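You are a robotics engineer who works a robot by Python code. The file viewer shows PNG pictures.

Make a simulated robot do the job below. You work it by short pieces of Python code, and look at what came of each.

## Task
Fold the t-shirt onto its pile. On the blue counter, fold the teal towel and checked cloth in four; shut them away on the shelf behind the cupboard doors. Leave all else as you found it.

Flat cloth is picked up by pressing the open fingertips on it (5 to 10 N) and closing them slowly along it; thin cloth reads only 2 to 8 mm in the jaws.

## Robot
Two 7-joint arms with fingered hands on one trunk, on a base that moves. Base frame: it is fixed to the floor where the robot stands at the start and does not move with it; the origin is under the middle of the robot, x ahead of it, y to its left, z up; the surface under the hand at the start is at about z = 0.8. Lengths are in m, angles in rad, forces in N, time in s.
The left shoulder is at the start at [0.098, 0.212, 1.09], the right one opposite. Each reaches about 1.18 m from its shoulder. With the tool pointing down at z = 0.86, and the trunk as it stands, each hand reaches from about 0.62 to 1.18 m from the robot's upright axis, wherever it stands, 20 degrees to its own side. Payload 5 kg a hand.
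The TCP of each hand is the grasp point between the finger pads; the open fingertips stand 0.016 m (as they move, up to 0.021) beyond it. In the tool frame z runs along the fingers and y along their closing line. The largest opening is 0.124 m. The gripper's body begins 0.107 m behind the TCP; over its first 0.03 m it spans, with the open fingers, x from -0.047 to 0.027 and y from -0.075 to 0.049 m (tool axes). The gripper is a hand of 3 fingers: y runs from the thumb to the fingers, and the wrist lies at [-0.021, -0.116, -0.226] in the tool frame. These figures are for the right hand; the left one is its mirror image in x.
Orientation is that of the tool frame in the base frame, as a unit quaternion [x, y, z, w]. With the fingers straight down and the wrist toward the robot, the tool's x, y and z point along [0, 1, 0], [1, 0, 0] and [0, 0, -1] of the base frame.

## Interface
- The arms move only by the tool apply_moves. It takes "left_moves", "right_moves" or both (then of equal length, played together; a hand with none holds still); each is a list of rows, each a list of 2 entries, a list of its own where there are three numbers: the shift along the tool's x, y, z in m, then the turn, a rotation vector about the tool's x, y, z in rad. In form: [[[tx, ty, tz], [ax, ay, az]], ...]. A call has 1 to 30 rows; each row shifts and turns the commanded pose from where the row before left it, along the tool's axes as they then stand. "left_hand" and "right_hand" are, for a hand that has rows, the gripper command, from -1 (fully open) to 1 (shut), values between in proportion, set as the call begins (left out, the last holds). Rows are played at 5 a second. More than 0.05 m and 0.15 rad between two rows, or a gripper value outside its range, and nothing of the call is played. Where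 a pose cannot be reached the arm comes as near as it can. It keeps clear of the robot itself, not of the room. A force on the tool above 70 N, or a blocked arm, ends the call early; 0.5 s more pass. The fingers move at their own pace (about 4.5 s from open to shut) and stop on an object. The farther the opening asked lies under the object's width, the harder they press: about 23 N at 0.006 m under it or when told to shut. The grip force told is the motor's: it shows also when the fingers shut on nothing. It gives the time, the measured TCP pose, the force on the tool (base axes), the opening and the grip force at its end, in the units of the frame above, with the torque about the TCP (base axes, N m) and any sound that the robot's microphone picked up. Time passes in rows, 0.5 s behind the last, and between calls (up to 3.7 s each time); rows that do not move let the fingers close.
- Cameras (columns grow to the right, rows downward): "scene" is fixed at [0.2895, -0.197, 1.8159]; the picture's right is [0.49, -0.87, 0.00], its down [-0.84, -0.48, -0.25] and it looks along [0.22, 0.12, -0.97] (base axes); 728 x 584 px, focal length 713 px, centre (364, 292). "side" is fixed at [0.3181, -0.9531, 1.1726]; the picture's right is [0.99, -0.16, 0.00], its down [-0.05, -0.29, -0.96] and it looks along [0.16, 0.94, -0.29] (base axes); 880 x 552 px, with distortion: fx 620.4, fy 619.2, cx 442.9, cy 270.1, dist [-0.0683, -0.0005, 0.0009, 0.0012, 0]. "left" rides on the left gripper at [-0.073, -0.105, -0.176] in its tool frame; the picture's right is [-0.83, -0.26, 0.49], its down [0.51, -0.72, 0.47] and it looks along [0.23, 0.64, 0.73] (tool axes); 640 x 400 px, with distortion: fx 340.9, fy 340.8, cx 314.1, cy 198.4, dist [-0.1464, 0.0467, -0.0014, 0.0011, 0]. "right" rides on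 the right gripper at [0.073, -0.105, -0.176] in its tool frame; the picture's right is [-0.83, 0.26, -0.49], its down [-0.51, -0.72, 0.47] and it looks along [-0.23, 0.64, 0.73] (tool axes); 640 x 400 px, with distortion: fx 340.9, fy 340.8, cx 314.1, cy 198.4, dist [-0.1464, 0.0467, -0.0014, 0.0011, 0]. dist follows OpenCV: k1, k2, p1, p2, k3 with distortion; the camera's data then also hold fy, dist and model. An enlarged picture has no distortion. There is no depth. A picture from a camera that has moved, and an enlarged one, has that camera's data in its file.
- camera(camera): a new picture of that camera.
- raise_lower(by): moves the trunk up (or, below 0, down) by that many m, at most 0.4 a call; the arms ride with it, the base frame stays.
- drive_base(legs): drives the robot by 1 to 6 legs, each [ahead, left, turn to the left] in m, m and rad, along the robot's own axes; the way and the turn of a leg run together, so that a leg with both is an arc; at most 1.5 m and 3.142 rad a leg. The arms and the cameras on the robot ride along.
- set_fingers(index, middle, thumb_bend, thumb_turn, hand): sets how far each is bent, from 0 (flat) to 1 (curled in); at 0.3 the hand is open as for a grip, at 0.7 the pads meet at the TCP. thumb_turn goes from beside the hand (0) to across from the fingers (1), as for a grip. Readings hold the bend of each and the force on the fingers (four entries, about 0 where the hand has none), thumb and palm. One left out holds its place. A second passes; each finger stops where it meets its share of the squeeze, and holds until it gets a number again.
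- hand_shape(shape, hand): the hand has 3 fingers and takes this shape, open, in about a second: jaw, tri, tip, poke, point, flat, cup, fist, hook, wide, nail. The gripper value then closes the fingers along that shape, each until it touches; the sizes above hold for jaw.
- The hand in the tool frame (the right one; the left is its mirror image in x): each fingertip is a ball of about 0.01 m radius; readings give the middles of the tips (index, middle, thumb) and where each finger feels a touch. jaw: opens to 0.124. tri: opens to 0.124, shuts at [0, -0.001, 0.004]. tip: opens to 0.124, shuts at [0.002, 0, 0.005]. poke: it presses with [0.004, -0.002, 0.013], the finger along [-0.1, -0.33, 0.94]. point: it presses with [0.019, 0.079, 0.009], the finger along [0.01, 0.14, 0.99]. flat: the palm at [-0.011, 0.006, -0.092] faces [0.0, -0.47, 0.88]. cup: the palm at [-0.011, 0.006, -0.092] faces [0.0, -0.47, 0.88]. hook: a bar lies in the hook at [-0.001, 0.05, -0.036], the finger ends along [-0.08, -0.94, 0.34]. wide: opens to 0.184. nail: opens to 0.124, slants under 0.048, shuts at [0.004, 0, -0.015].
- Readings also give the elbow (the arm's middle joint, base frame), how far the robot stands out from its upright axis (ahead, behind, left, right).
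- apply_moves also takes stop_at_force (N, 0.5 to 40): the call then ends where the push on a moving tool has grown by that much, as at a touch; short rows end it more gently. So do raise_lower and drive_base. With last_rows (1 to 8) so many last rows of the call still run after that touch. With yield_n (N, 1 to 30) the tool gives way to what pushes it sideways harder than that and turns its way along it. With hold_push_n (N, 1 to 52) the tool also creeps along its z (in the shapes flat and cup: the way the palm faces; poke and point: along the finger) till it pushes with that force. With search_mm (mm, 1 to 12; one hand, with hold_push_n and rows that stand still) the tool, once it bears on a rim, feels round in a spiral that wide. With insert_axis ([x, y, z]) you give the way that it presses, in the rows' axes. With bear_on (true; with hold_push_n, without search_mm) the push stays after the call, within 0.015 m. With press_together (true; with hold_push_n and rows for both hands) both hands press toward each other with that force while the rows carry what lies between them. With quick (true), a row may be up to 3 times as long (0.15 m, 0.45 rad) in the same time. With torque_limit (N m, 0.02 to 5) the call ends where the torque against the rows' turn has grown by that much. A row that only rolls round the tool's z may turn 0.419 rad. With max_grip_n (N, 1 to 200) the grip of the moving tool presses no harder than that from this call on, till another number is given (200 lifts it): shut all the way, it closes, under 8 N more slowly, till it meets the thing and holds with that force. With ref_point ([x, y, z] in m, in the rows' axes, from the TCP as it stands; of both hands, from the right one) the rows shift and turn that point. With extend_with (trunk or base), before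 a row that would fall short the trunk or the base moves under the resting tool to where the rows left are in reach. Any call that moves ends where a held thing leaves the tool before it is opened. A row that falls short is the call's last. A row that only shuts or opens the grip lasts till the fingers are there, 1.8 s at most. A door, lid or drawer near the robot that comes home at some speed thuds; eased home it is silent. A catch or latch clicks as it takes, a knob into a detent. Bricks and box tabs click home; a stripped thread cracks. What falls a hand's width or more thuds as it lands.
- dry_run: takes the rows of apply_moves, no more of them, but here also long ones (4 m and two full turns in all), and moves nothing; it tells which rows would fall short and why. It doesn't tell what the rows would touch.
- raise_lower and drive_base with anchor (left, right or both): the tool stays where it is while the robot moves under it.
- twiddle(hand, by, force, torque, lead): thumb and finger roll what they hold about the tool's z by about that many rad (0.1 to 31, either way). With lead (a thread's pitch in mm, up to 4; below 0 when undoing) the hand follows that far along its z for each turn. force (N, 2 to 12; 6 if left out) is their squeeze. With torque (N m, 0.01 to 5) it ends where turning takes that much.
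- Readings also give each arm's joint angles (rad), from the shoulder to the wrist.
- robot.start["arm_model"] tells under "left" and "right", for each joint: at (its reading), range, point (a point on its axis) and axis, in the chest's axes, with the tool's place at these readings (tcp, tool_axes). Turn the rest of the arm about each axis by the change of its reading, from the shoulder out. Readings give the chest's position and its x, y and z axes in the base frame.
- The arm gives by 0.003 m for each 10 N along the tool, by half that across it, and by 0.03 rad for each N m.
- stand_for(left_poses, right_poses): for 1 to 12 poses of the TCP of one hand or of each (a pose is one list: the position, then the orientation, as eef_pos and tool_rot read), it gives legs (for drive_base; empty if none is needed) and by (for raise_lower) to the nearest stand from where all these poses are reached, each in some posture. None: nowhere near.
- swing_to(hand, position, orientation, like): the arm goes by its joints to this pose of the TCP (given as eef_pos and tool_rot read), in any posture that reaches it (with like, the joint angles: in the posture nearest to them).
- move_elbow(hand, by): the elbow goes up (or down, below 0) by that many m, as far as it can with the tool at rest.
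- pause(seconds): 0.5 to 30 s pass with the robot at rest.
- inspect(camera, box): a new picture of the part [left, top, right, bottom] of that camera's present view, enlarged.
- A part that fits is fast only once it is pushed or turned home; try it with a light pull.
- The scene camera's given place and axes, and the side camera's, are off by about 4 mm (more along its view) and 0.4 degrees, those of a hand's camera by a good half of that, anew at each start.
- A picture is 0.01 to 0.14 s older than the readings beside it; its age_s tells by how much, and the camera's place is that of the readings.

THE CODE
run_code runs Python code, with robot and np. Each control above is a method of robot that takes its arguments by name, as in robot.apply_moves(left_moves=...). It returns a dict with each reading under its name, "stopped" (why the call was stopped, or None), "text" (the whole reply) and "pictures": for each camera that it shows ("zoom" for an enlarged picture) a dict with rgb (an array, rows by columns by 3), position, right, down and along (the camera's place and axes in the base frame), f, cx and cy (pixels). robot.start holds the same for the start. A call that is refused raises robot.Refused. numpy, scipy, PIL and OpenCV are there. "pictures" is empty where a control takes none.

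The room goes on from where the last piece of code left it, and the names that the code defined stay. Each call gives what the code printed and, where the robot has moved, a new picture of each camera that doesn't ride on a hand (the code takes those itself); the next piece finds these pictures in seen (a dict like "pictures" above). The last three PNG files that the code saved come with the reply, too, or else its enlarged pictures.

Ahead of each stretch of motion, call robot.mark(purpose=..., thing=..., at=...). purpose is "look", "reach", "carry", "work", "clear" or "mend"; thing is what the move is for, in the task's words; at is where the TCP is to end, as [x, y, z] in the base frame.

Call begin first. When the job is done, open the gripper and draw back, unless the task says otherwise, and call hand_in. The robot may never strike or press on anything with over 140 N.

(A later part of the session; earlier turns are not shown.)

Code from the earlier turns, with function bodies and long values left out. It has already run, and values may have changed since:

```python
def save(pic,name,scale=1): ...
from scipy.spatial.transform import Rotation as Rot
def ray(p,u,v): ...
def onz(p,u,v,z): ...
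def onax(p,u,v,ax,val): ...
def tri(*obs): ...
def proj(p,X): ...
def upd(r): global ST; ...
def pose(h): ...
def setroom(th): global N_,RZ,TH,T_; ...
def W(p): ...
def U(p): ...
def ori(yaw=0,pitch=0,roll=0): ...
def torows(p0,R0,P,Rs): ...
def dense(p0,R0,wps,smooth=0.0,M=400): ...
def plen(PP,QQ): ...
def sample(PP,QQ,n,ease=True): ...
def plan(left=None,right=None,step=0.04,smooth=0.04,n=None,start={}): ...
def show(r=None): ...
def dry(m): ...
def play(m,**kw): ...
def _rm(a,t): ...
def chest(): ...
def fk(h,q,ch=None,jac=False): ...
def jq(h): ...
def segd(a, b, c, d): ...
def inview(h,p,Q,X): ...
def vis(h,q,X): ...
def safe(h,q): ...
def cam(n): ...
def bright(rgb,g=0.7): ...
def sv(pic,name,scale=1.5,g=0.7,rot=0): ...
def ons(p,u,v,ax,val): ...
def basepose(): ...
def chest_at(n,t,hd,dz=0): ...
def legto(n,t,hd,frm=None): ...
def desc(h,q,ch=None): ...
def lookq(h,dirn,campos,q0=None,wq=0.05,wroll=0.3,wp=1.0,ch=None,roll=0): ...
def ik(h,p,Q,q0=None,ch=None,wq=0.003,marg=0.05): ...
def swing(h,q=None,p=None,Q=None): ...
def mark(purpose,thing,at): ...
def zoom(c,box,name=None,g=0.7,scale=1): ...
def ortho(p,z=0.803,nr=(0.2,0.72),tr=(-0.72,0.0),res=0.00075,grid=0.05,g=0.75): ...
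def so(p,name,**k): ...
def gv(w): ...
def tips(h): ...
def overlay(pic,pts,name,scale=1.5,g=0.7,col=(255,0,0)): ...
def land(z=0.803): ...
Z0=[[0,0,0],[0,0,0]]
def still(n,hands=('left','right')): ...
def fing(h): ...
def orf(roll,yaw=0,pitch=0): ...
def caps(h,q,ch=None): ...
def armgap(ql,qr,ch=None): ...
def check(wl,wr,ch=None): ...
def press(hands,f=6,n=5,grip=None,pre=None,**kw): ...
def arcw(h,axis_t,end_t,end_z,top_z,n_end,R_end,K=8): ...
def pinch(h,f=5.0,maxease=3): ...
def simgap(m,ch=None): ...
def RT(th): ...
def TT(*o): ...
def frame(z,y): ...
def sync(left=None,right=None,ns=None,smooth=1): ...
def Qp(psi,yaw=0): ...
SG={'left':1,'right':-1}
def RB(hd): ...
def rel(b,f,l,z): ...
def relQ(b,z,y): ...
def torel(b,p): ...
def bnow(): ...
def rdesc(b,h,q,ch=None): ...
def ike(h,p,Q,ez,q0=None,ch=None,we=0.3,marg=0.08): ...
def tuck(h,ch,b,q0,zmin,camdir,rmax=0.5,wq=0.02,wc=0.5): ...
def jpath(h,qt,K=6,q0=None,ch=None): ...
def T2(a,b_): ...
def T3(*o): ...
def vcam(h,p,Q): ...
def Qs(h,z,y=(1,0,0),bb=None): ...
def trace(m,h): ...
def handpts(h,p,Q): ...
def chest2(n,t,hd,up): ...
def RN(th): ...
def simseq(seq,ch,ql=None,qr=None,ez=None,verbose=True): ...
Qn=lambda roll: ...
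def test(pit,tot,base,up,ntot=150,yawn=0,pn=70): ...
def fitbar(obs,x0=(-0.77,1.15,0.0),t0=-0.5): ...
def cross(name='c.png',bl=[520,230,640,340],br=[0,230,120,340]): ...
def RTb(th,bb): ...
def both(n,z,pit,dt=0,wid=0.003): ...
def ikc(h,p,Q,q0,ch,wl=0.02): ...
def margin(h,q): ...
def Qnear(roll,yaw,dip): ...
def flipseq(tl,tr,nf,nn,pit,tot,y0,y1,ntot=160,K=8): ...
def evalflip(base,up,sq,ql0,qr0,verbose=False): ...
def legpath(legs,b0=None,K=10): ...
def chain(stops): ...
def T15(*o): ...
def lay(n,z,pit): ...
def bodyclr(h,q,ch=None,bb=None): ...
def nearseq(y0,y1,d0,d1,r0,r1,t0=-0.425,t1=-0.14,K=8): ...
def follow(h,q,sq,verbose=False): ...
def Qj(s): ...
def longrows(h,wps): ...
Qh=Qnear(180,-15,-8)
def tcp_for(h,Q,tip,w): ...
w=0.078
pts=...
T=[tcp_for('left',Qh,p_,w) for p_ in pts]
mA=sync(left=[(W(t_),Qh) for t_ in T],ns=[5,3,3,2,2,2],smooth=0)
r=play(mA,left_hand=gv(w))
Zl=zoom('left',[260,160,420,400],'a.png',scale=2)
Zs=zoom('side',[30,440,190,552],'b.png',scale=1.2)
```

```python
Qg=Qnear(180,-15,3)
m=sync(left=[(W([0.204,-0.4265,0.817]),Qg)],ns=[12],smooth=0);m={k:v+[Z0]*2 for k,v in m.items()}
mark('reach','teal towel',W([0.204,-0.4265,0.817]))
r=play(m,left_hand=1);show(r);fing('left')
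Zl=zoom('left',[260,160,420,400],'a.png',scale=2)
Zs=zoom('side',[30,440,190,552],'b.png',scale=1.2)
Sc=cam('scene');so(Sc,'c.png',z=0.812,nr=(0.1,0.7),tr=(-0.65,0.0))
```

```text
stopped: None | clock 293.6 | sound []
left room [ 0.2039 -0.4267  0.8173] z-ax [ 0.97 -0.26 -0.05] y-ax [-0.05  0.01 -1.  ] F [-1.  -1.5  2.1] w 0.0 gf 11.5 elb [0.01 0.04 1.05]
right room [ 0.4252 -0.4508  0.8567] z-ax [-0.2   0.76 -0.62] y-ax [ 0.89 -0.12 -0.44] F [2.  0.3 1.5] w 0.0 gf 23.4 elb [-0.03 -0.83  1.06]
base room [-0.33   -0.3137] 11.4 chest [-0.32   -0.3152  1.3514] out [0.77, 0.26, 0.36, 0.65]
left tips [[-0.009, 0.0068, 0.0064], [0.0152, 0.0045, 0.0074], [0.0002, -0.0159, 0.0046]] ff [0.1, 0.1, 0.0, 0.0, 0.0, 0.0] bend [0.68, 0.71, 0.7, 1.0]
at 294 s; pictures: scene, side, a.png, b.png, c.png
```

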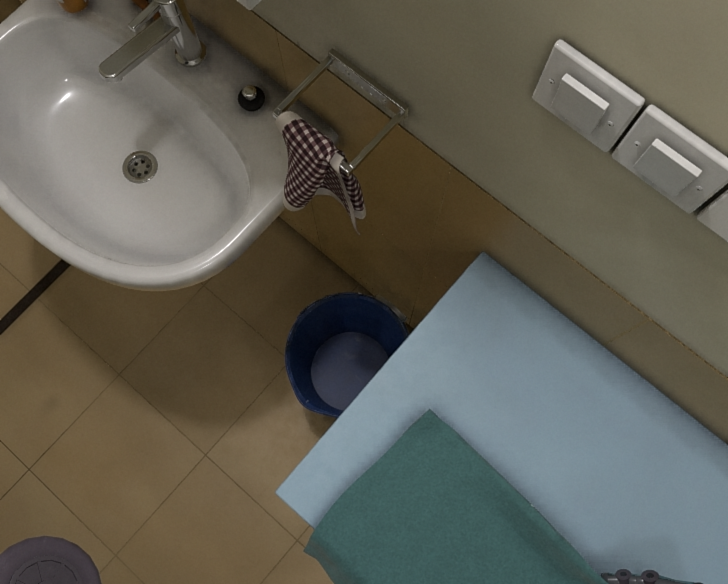

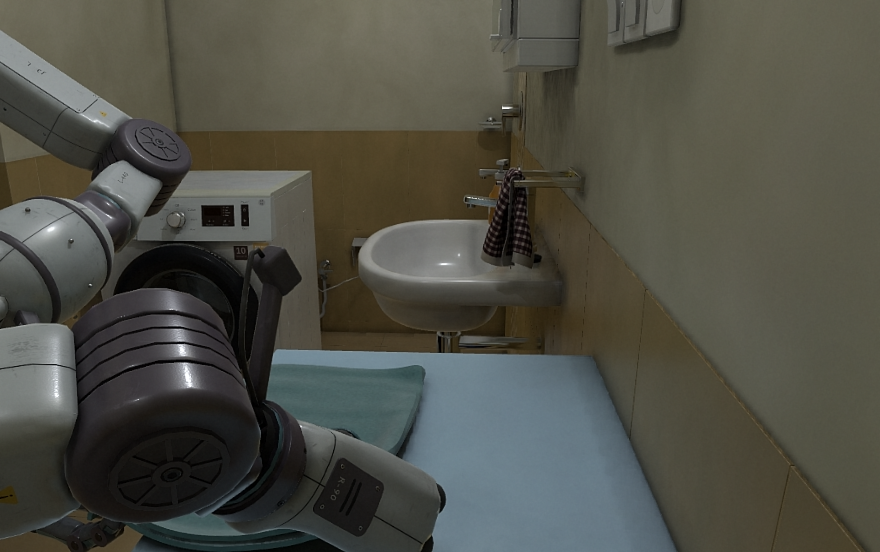

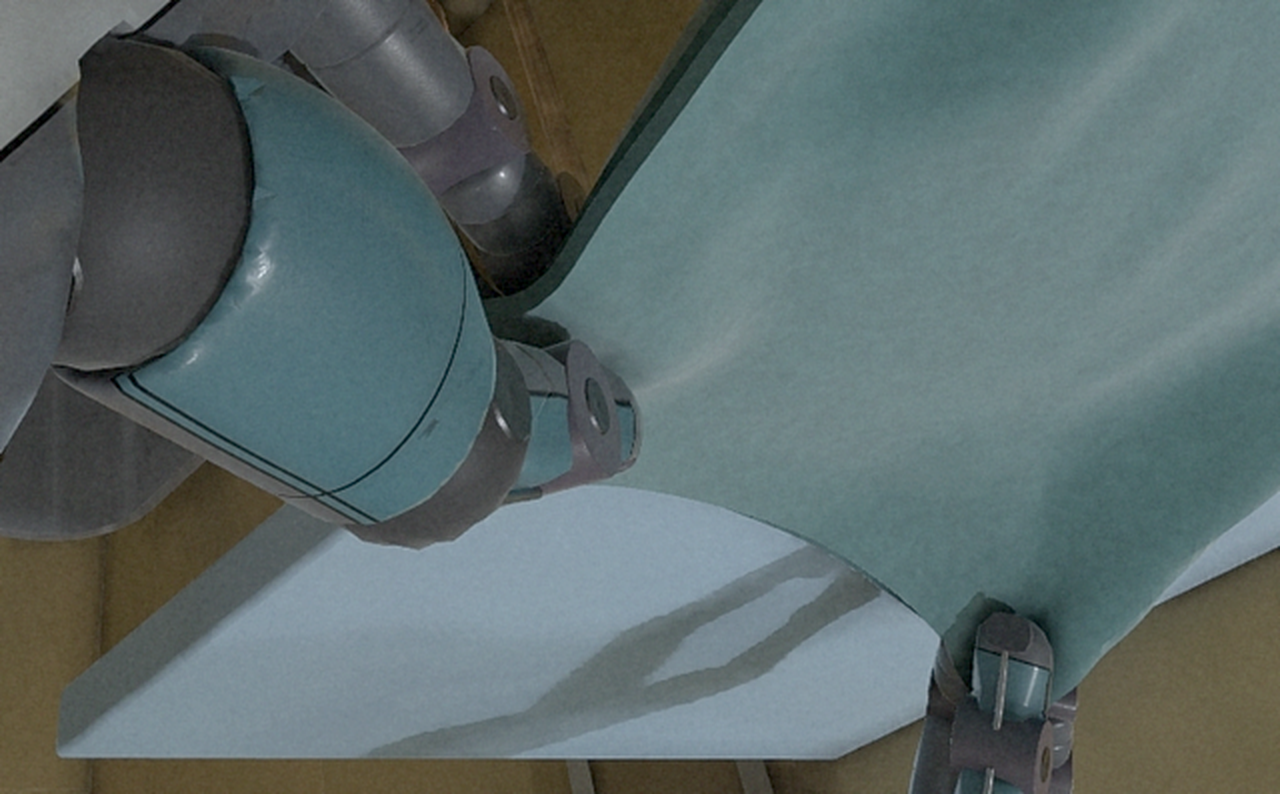

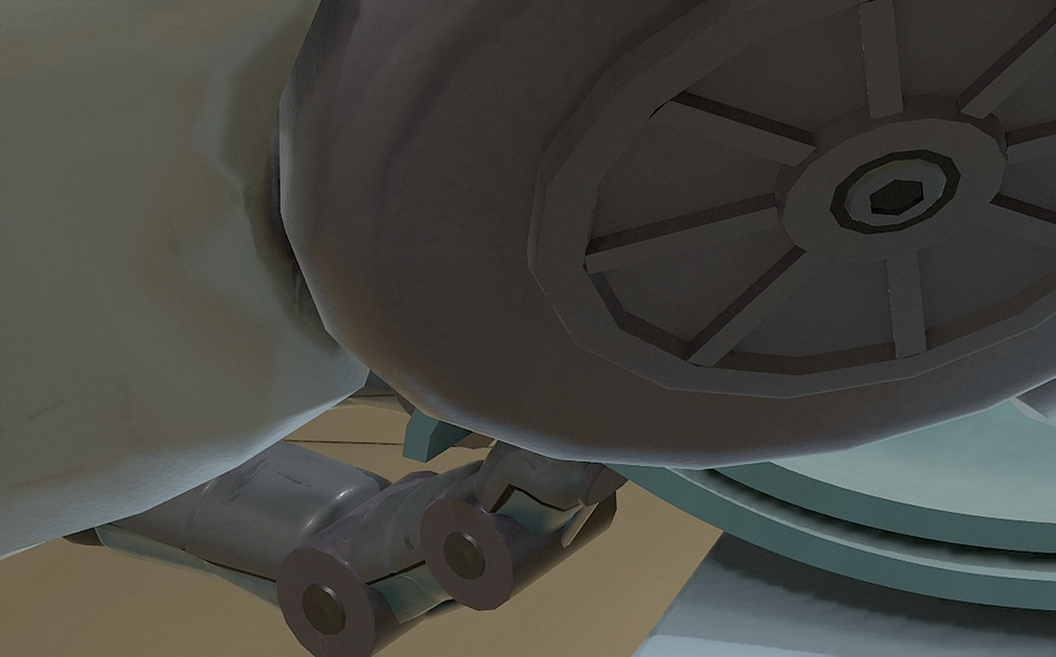

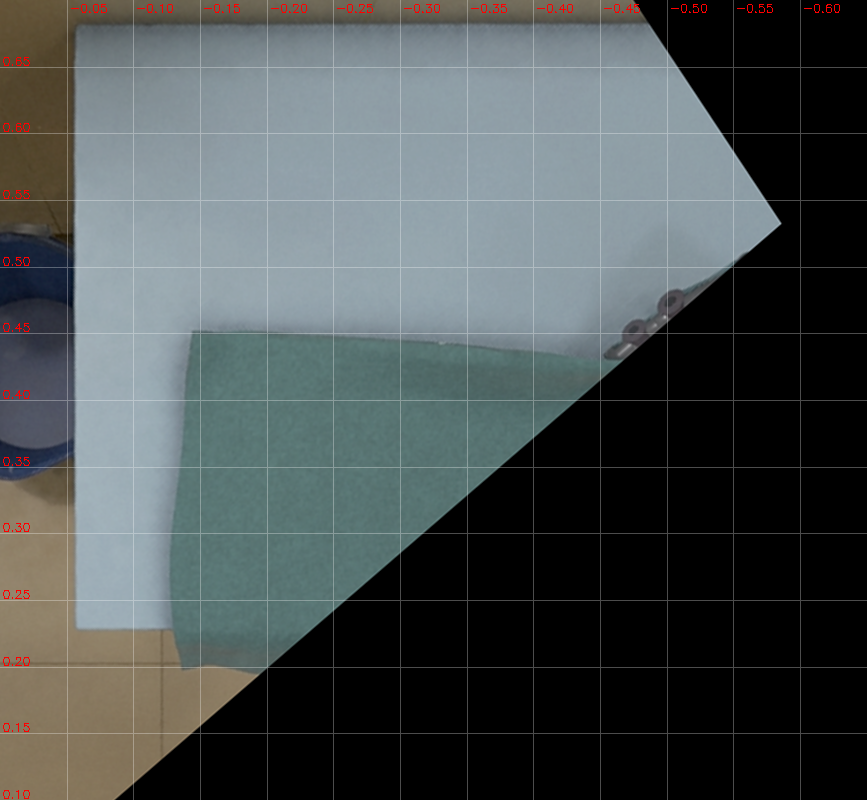

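```python
Zs=zoom('scene',[580,540,680,584]);overlay(Zs,tips('right'),'a.png',scale=1.2)
print(U(tips('right')).round(3))
ul=U(pose('left')[0]);ur=U(pose('right')[0]);PRn=pose('right')[1]
def flip2(ul,ur,el,er,topl,topr,Qlf,Qrf,K=10):
    L=[];R=[]
    for k in range(1,K+1):
        s=k/K;a=np.pi*s;c=(1-np.cos(a))/2*0.75+0.25*s
        for out,u0,e,top,Qf in((L,ul,el,topl,Qlf),(R,ur,er,topr,Qrf)):
            out.append((W([u0[0]+(e[0]-u0[0])*min(1,2*s),u0[1]+(e[1]-u0[1])*c,u0[2]+(e[2]-u0[2])*s+(top-(u0[2]+e[2])/2)*np.sin(a)]),Qf(s)))
    return L,R
el=np.array([0.204,-0.156,0.842]);er=np.array([0.436,-0.166,0.866])
L,R=flip2(ul,ur,el,er,0.922,0.935,lambda s:Qnear(180-155*s,-15+10*s,3+10*s),lambda s:RN(-105*s)*RT(-10*s)*PRn)
m=sync(left=L,right=R,ns=[3]*10,smooth=1)
print(max(np.linalg.norm(r_[1]) for v in m.values() for r_ in v))
for h,w_ in(('left',L),('right',R)): print(h,[round(handpts(h,*x)[:,2].min()-0.012,3) for x in w_])
g=simgap(m);print(g[0],g[1]);[desc(h,g[2][h]) for h in SG];dry(m)
```

```text
[[ 0.431 -0.445  0.855]
 [ 0.422 -0.456  0.842]
 [ 0.411 -0.45   0.859]]
0.09179313975458642
left [np.float64(0.788), np.float64(0.82), np.float64(0.851), np.float64(0.876), np.float64(0.895), np.float64(0.901), np.float64(0.887), np.float64(0.86), np.float64(0.827), np.float64(0.795)]
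right [np.float64(0.844), np.float64(0.869), np.float64(0.89), np.float64(0.906), np.float64(0.914), np.float64(0.912), np.float64(0.903), np.float64(0.889), np.float64(0.869), np.float64(0.846)]
(np.float64(0.119), 'fing', 'bulge') 29
 q [ 0.04  0.42 -0.47  1.79  0.2   0.53 -0.39] tcp [ 0.2  -0.16  0.84] cam [ 0.   -0.16  0.76] along [ 0.85 -0.14  0.5 ] right [ 0.29 -0.67 -0.68] elb [-0.44  0.06  0.91] wr [-0.03 -0.07  0.8 ]
 q [ 1.42 -0.18 -1.76  0.68  0.39 -1.92  1.13] tcp [ 0.44 -0.17  0.87] cam [0.37 0.04 0.89] along [ 0.48 -0.87 -0.11] right [ 0.06 -0.09  0.99] elb [ 0.13 -0.32  1.16] wr [0.34 0.03 0.99]
every row is in reach
left fingertips at the last pose, as now bent (base frame): [[0.172, -0.208, 0.841], [0.18, -0.183, 0.85], [0.172, -0.191, 0.829]]
right fingertips at the last pose, as now bent (base frame): [[0.401, -0.252, 0.86], [0.393, -0.262, 0.875], [0.381, -0.247, 0.864]]
at 294 s; pictures: scene, side, a.png
```

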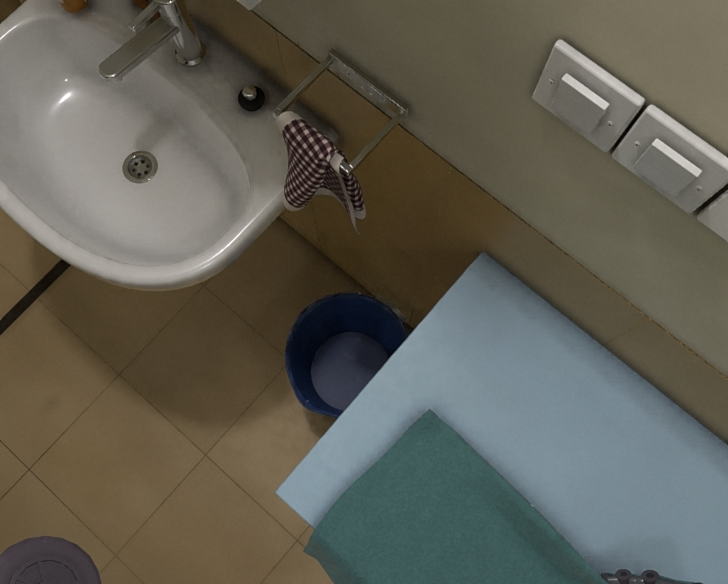

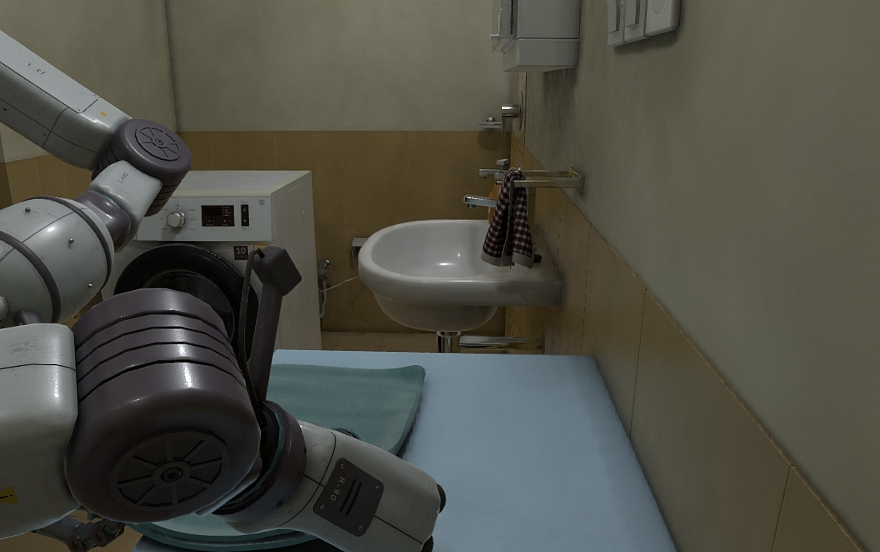

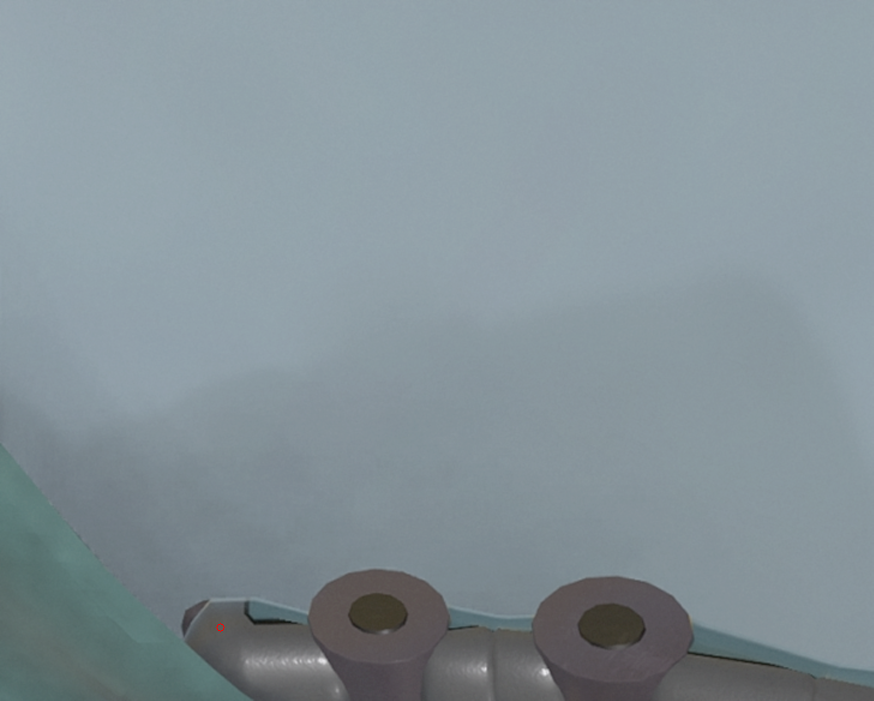

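```python
el=np.array([0.204,-0.160,0.842]);er=np.array([0.436,-0.175,0.858])
L,R=flip2(ul,ur,el,er,0.922,0.935,lambda s:Qnear(180-155*s,-15+10*s,3+10*s),lambda s:RN(-105*s)*RT(-10*s)*PRn)
m=sync(left=L,right=R,ns=[3,3,2,2,2,2,2,2,3,3],smooth=1)
print(max(np.linalg.norm(r_[1]) for v in m.values() for r_ in v))
mark('work','teal towel',W(er))
r=play(m,left_hand=1,right_hand=1);show(r)
Sc=cam('scene');so(Sc,'c.png',z=0.82,nr=(0.1,0.55),tr=(-0.45,0.0),res=0.0005)
Zs=zoom('side',[170,300,470,500],'b.png',scale=1.5)
Ra=cam('right');sv(Ra,'a.png',1.5)
```

```text
0.1373518323586268
stopped: None | clock 299.7 | sound []
left room [ 0.2057 -0.1607  0.8434] z-ax [ 0.97 -0.09 -0.22] y-ax [ 0.16 -0.44  0.88] F [ 2.4 -2.5  2.4] w 0.0 gf 22.7 elb [-0.44  0.05  0.9 ]
right room [ 0.436  -0.1753  0.8583] z-ax [-0.11 -0.82 -0.56] y-ax [ 0.95 -0.24  0.18] F [-0.   4.1  0.1] w 0.0 gf 23.3 elb [ 0.12 -0.33  1.13]
base room [-0.33   -0.3137] 11.4 chest [-0.3196 -0.3158  1.3512] out [0.86, 0.26, 0.47, 0.29]
at 300 s; pictures: scene, side, c.png, b.png, a.png
```

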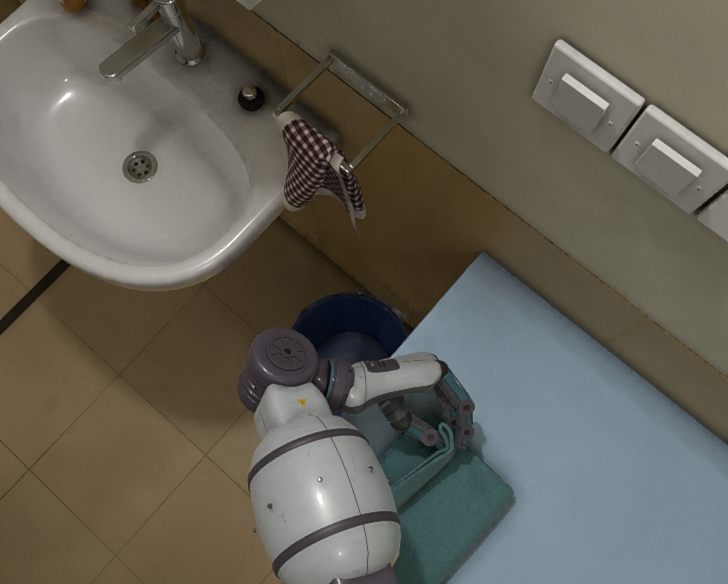

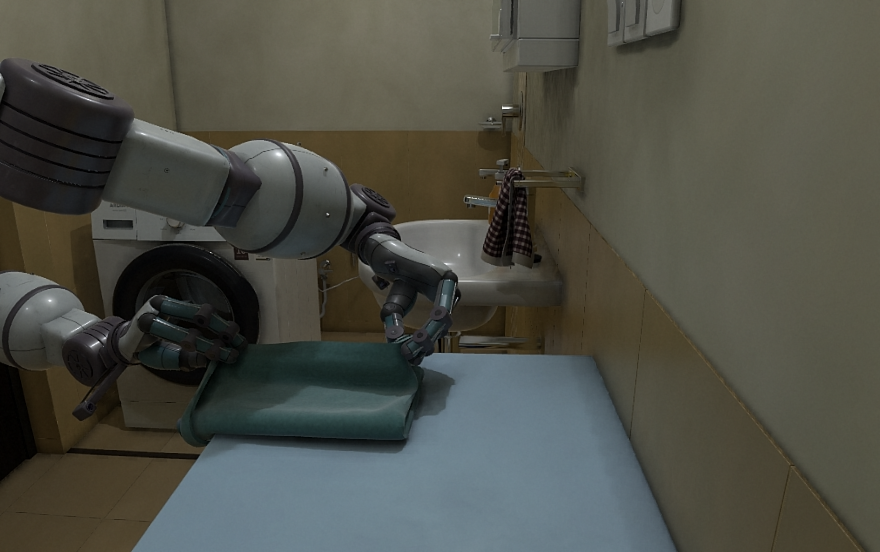

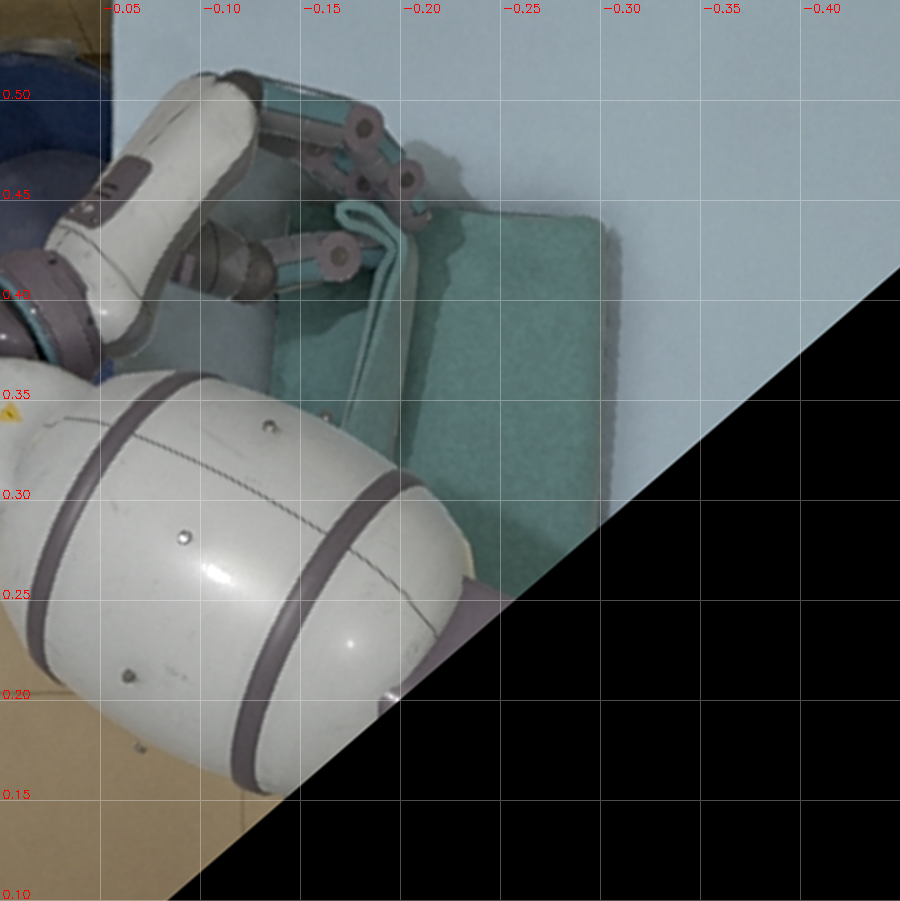

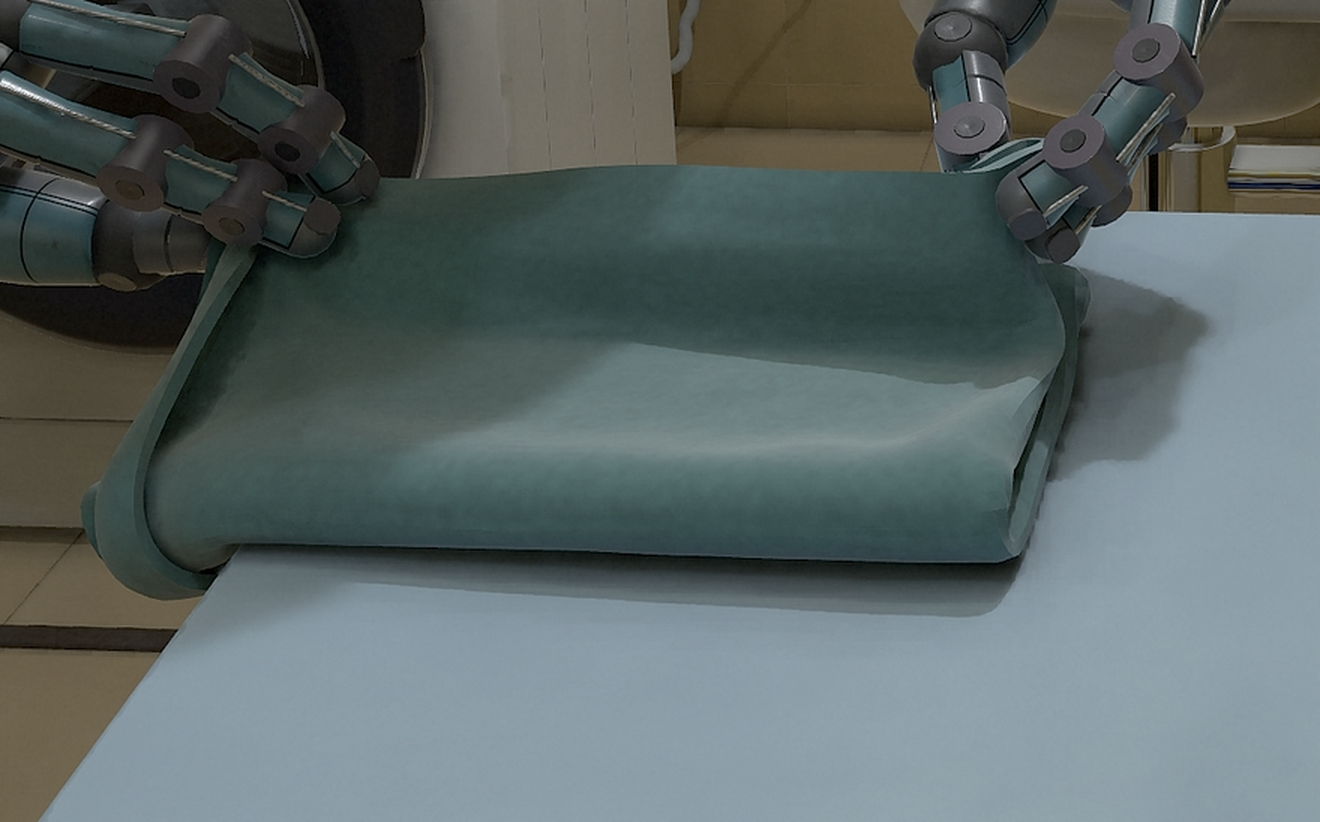

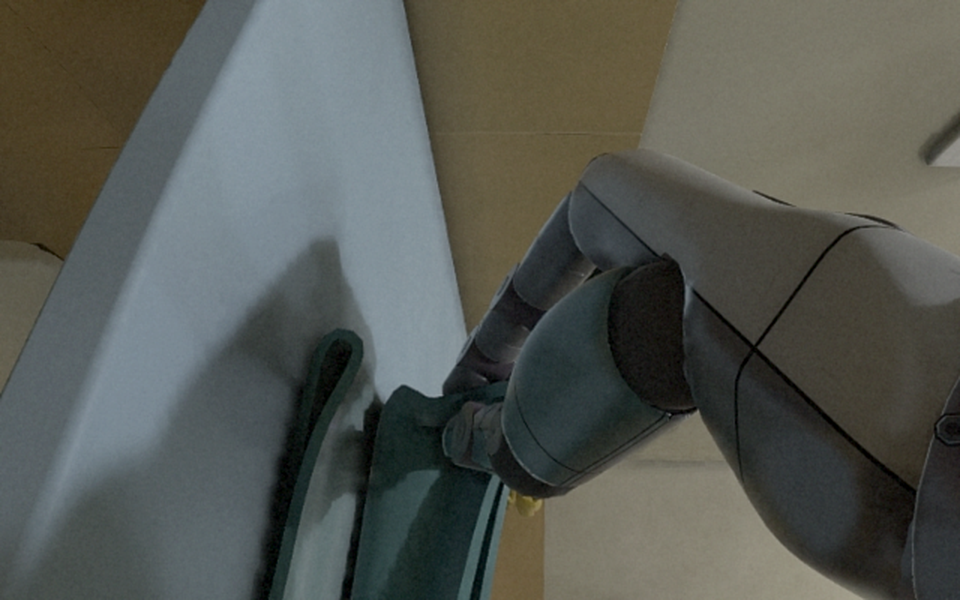

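```python
pr_,Qr_=pose('right');pl_,Ql_=pose('left');ur=U(pr_);ul=U(pl_)
m=sync(right=[(W(ur+[0,0.012,-0.002]),Qr_),(W(ur+[0.002,0.028,0.004]),Qr_),(W(ur+[0.004,0.05,0.05]),RN(8)*Qr_)],ns=[3,3,3],smooth=1)
dry(m)
mark('clear','teal towel',W(ur+[0.004,0.05,0.05]))
r=play(m,right_hand=gv(0.032));show(r)
Sc=cam('scene');so(Sc,'c.png',z=0.82,nr=(0.1,0.55),tr=(-0.45,0.0),res=0.0005)
Zs=zoom('side',[170,300,470,500],'b.png',scale=1.5)
Ra=cam('right');sv(Ra,'a.png',1.5)
```

```text
every row is in reach
right fingertips at the last pose, as now bent (base frame): [[0.412, -0.212, 0.902], [0.404, -0.225, 0.915], [0.392, -0.208, 0.907]]
stopped: None | clock 302.0 | sound []
left room [ 0.2046 -0.1606  0.8419] z-ax [ 0.97 -0.09 -0.22] y-ax [ 0.16 -0.44  0.88] F [-1.  -1.5  2.1] w 0.0 gf 23.2 elb [-0.44  0.05  0.9 ]
right room [ 0.4399 -0.1251  0.9084] z-ax [-0.1  -0.73 -0.68] y-ax [ 0.95 -0.26  0.14] F [2.2 2.6 0.3] w 0.0322 gf 0.1 elb [ 0.14 -0.32  1.16]
base room [-0.33   -0.3137] 11.4 chest [-0.32   -0.3151  1.351 ] out [0.87, 0.26, 0.47, 0.29]
at 302 s; pictures: scene, side, c.png, b.png, a.png
```

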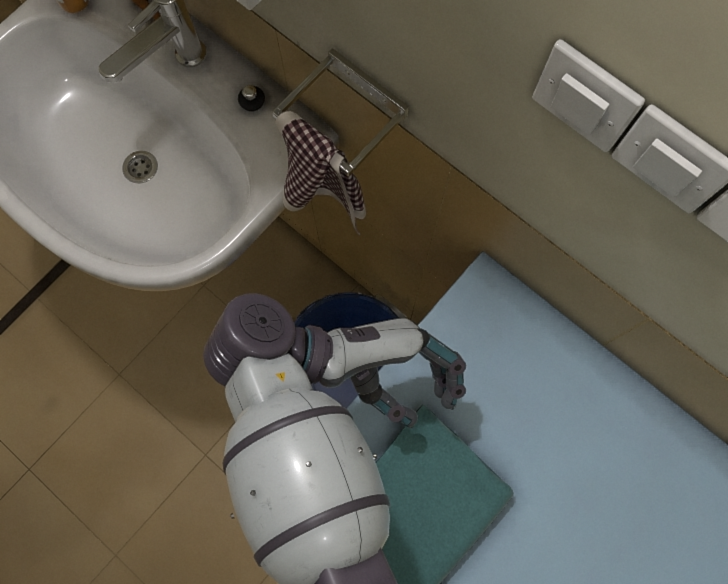

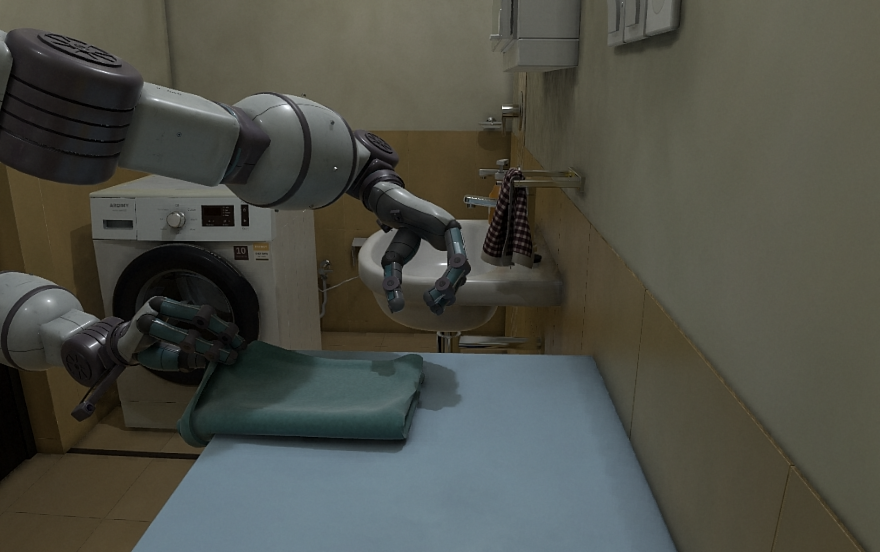

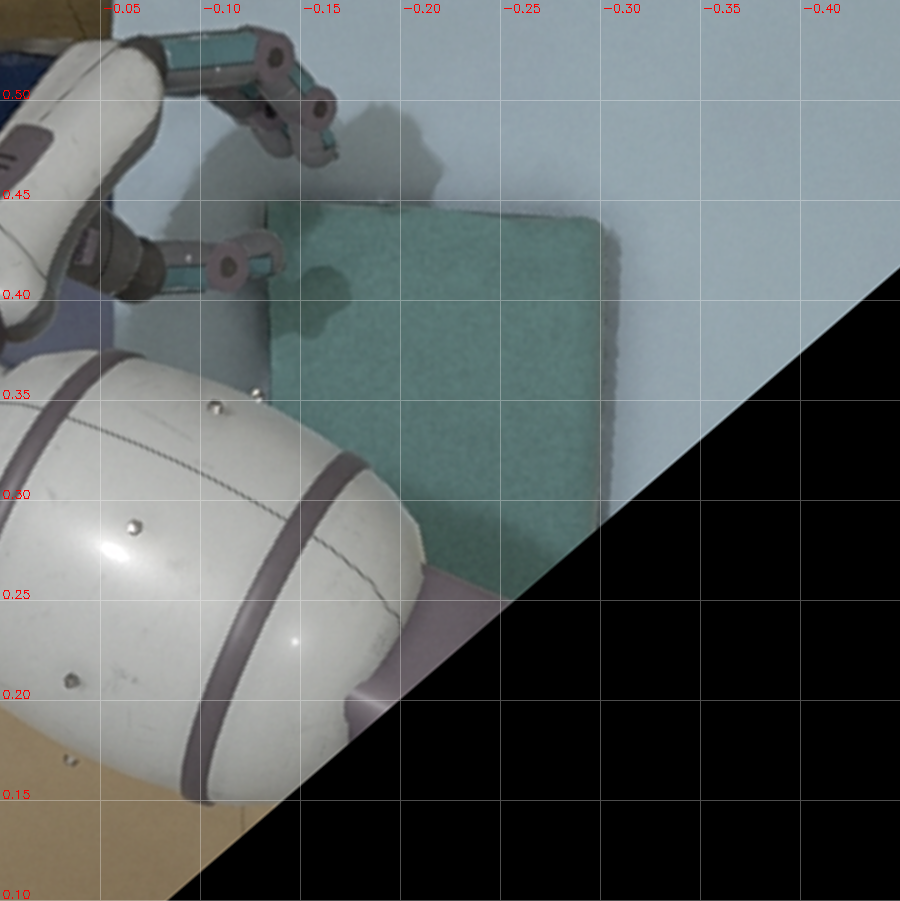

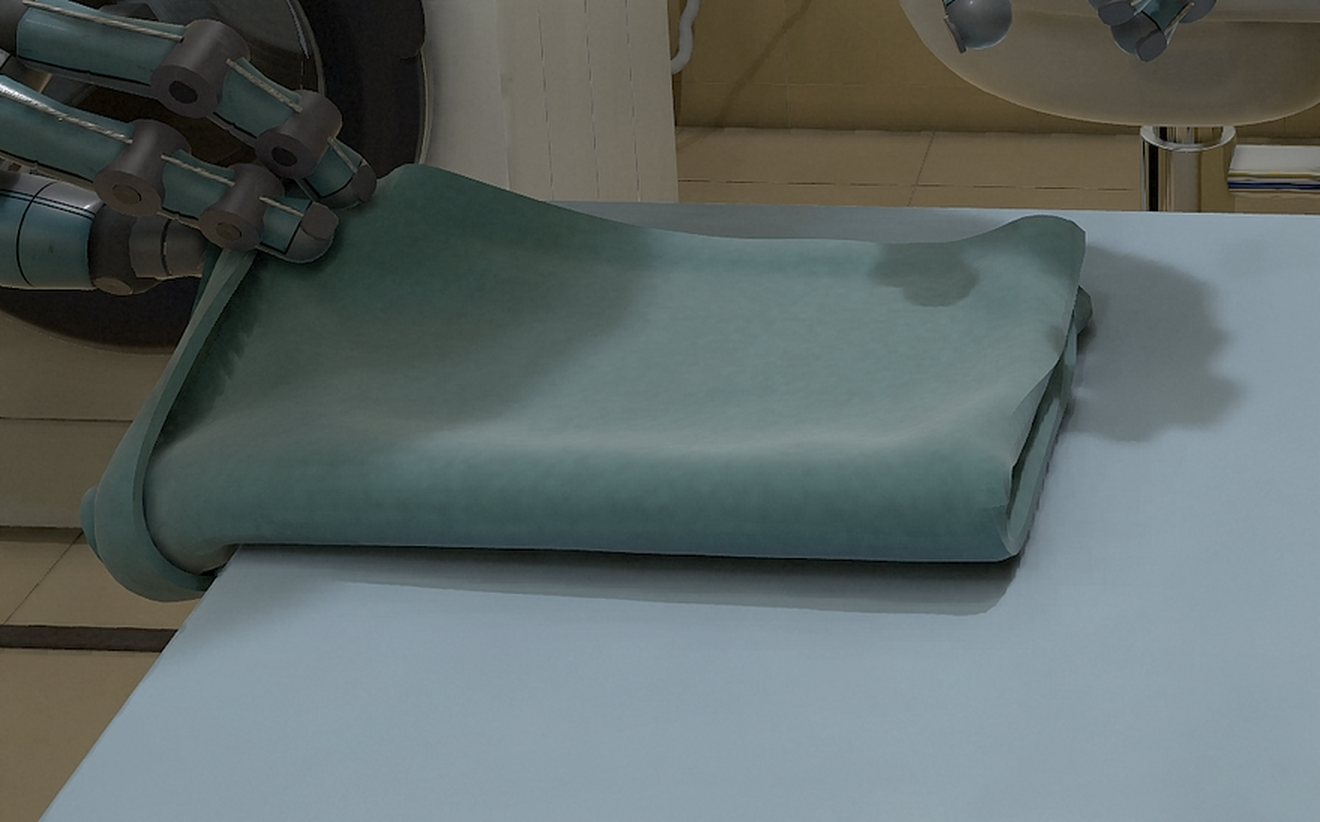

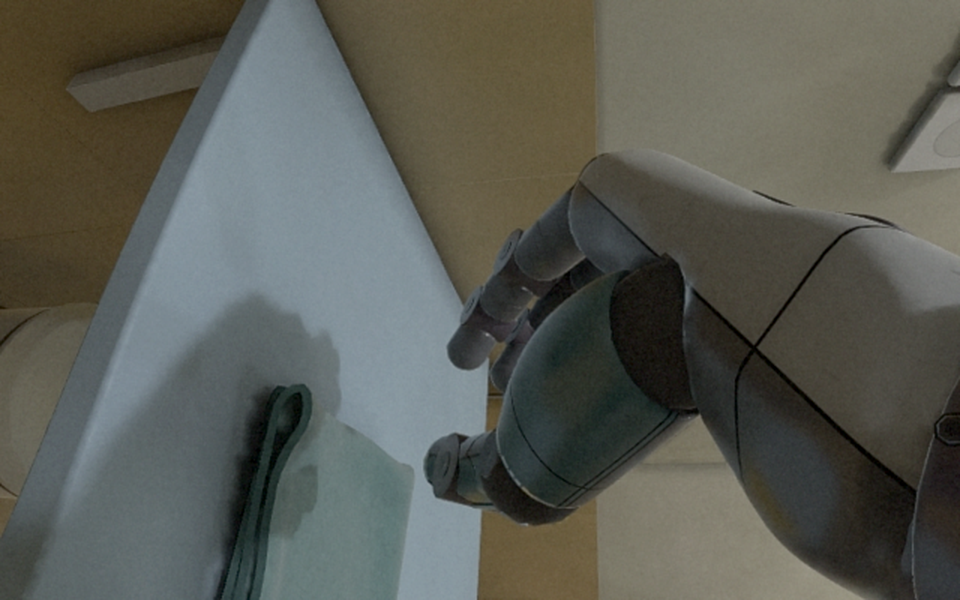

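```python
Qd=orf(-5,0,10)
pdr=np.array([0.375,-0.209,0.862])
wl=[(W(ul+[0,0.002,0.005]),Ql_),(W(ul+[-0.004,0.005,0.006]),Ql_),(W(ul+[-0.06,0.012,0.008]),Ql_)]
Qr2=pose('right')[1];u2=U(pose('right')[0])
def slerp(A,B,s): return A*Rot.from_rotvec((A.inv()*B).as_rotvec()*s)
wr=[(W(u2+(pdr-u2)*0.3+[0,0,0.02]),slerp(Qr2,Qd,0.35)),(W(u2+(pdr-u2)*0.65+[0,0,0.022]),slerp(Qr2,Qd,0.7)),(W(pdr),Qd)]
m=sync(left=wl,right=wr,ns=[3,3,4],smooth=1);dry(m)
mark('clear','teal towel',wl[-1][0])
r=play(m,left_hand=gv(0.03));show(r)
Zs=zoom('side',[170,300,470,500],'b.png',scale=1.5)
La=cam('left');sv(La,'a.png',1.5)
```

```text
every row is in reach
left fingertips at the last pose, as now bent (base frame): [[0.116, -0.183, 0.852], [0.125, -0.165, 0.861], [0.117, -0.167, 0.84]]
right fingertips at the last pose, as now bent (base frame): [[0.355, -0.276, 0.861], [0.35, -0.3, 0.863], [0.301, -0.275, 0.853]]
stopped: None | clock 304.8 | sound []
left room [ 0.1464 -0.1481  0.8523] z-ax [ 0.97 -0.09 -0.22] y-ax [ 0.16 -0.44  0.89] F [-1.  -1.5  2.3] w 0.0309 gf 0.1 elb [-0.5   0.06  0.92]
right room [ 0.3755 -0.2093  0.8619] z-ax [ 0.17 -0.09 -0.98] y-ax [0.99 0.02 0.17] F [0.1 0.8 1.1] w 0.0322 gf 0.0 elb [ 0.13 -0.65  1.09]
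base room [-0.33   -0.3137] 11.4 chest [-0.3194 -0.3147  1.3509] out [0.78, 0.26, 0.49, 0.5]
at 306 s; pictures: scene, side, b.png, a.png
```

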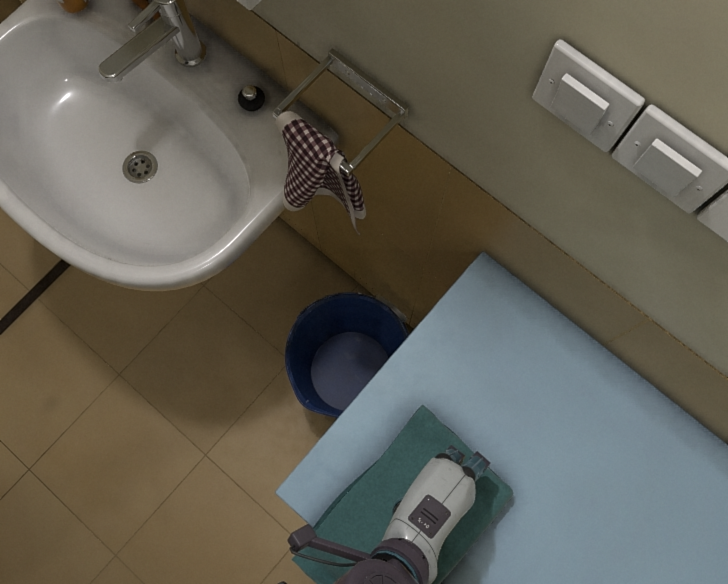

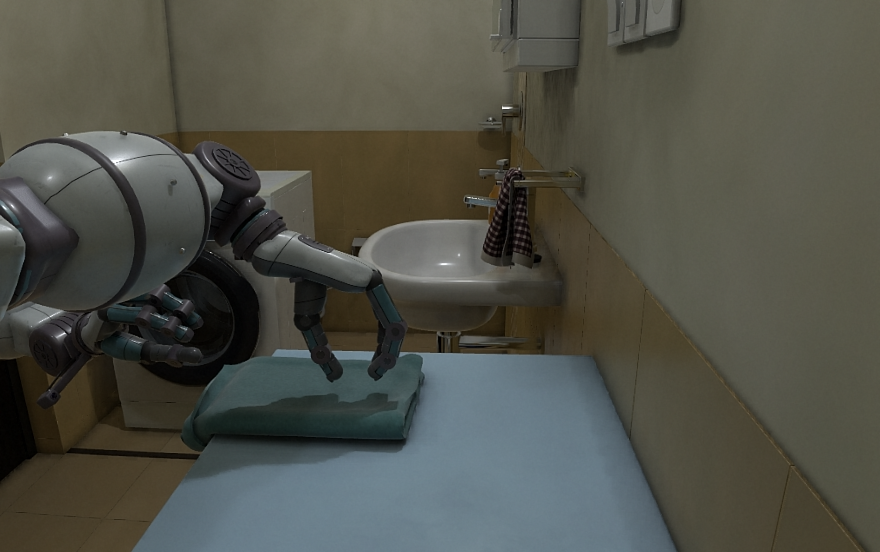

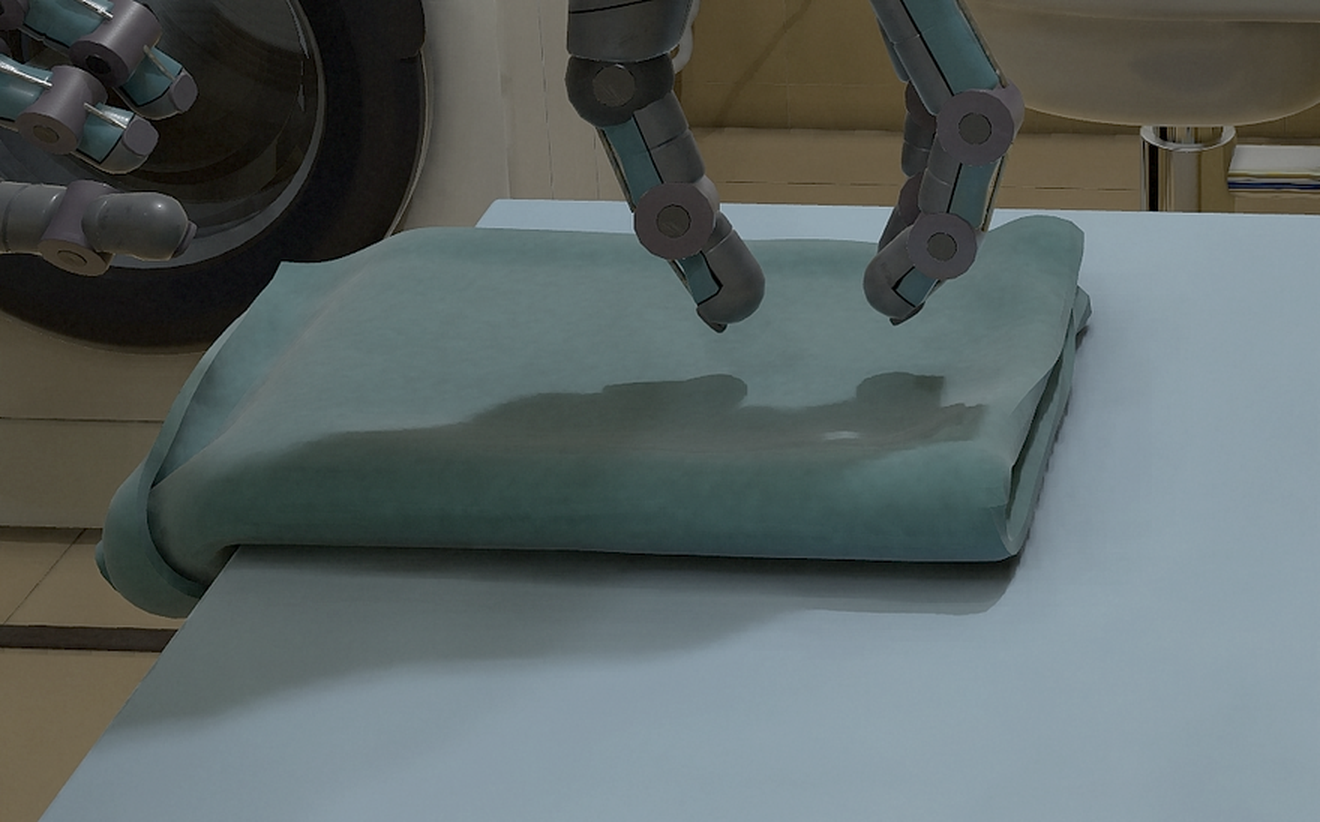

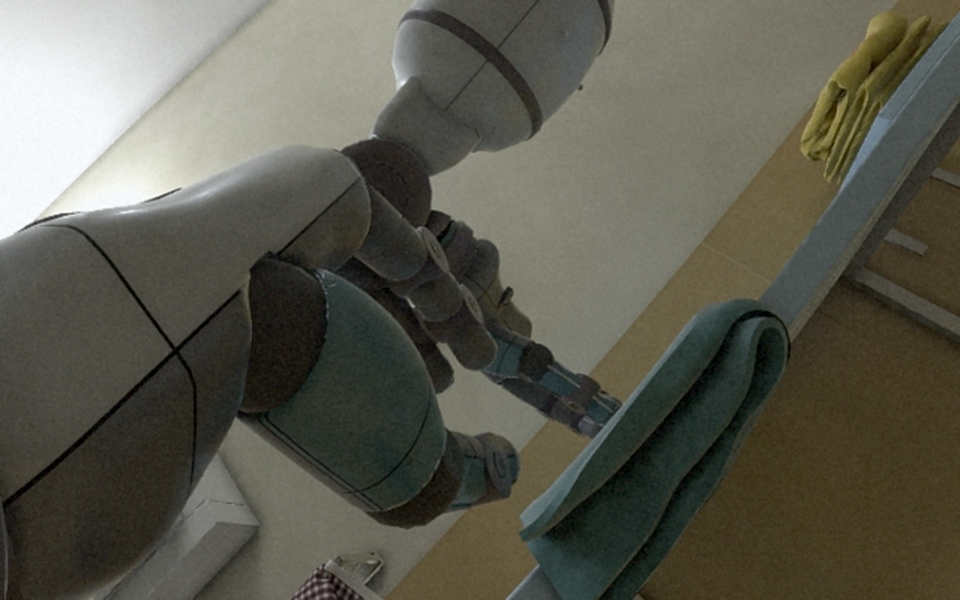

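```python
Qd=orf(-3,0,1)
m=plan(right=[(W([0.378,-0.209,0.838]),Qd)],n=3)
mark('work','teal towel',W([0.46,-0.209,0.83]))
r=play(m);show(r)
p_,Q_=pose('right');d_=Q_.inv().apply(N_)
rows=[Z0]*3+[[list(map(float,d_*s)),[0,0,0]] for s in [0.004,0.008]+[0.011]*5+[0.009,0.005]]
r=upd(robot.apply_moves(right_moves=rows,hold_push_n=4));show(r)
Zs=zoom('side',[200,300,520,500],'b.png',scale=1.5)
La=cam('left');sv(La,'a.png',1.5)
```

```text
stopped: None | clock 306.7 | sound []
left room [ 0.1464 -0.1486  0.8525] z-ax [ 0.97 -0.09 -0.22] y-ax [ 0.16 -0.44  0.88] F [-0.9 -1.7  2.4] w 0.0309 gf 0.0 elb [-0.5   0.06  0.92]
right room [ 0.3783 -0.209   0.8388] z-ax [ 0.02 -0.05 -1.  ] y-ax [ 1.   -0.    0.02] F [0.1 0.3 1.5] w 0.0323 gf 0.1 elb [ 0.13 -0.64  1.09]
base room [-0.33   -0.3137] 11.4 chest [-0.3196 -0.3151  1.3509] out [0.79, 0.26, 0.49, 0.5]
stopped: None | clock 309.5 | sound []
left room [ 0.1461 -0.1487  0.8525] z-ax [ 0.97 -0.09 -0.22] y-ax [ 0.16 -0.44  0.88] F [-1.  -1.6  2.2] w 0.0309 gf 0.0 elb [-0.5   0.06  0.92]
right room [ 0.4588 -0.2094  0.8345] z-ax [ 0.02 -0.05 -1.  ] y-ax [ 1.   -0.    0.02] F [-0.7  0.6  3.4] w 0.0311 gf 0.0 elb [ 0.14 -0.61  1.1 ]
base room [-0.33   -0.3137] 11.4 chest [-0.32   -0.3152  1.351 ] out [0.86, 0.26, 0.49, 0.48]
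at 310 s; pictures: scene, side, b.png, a.png
```

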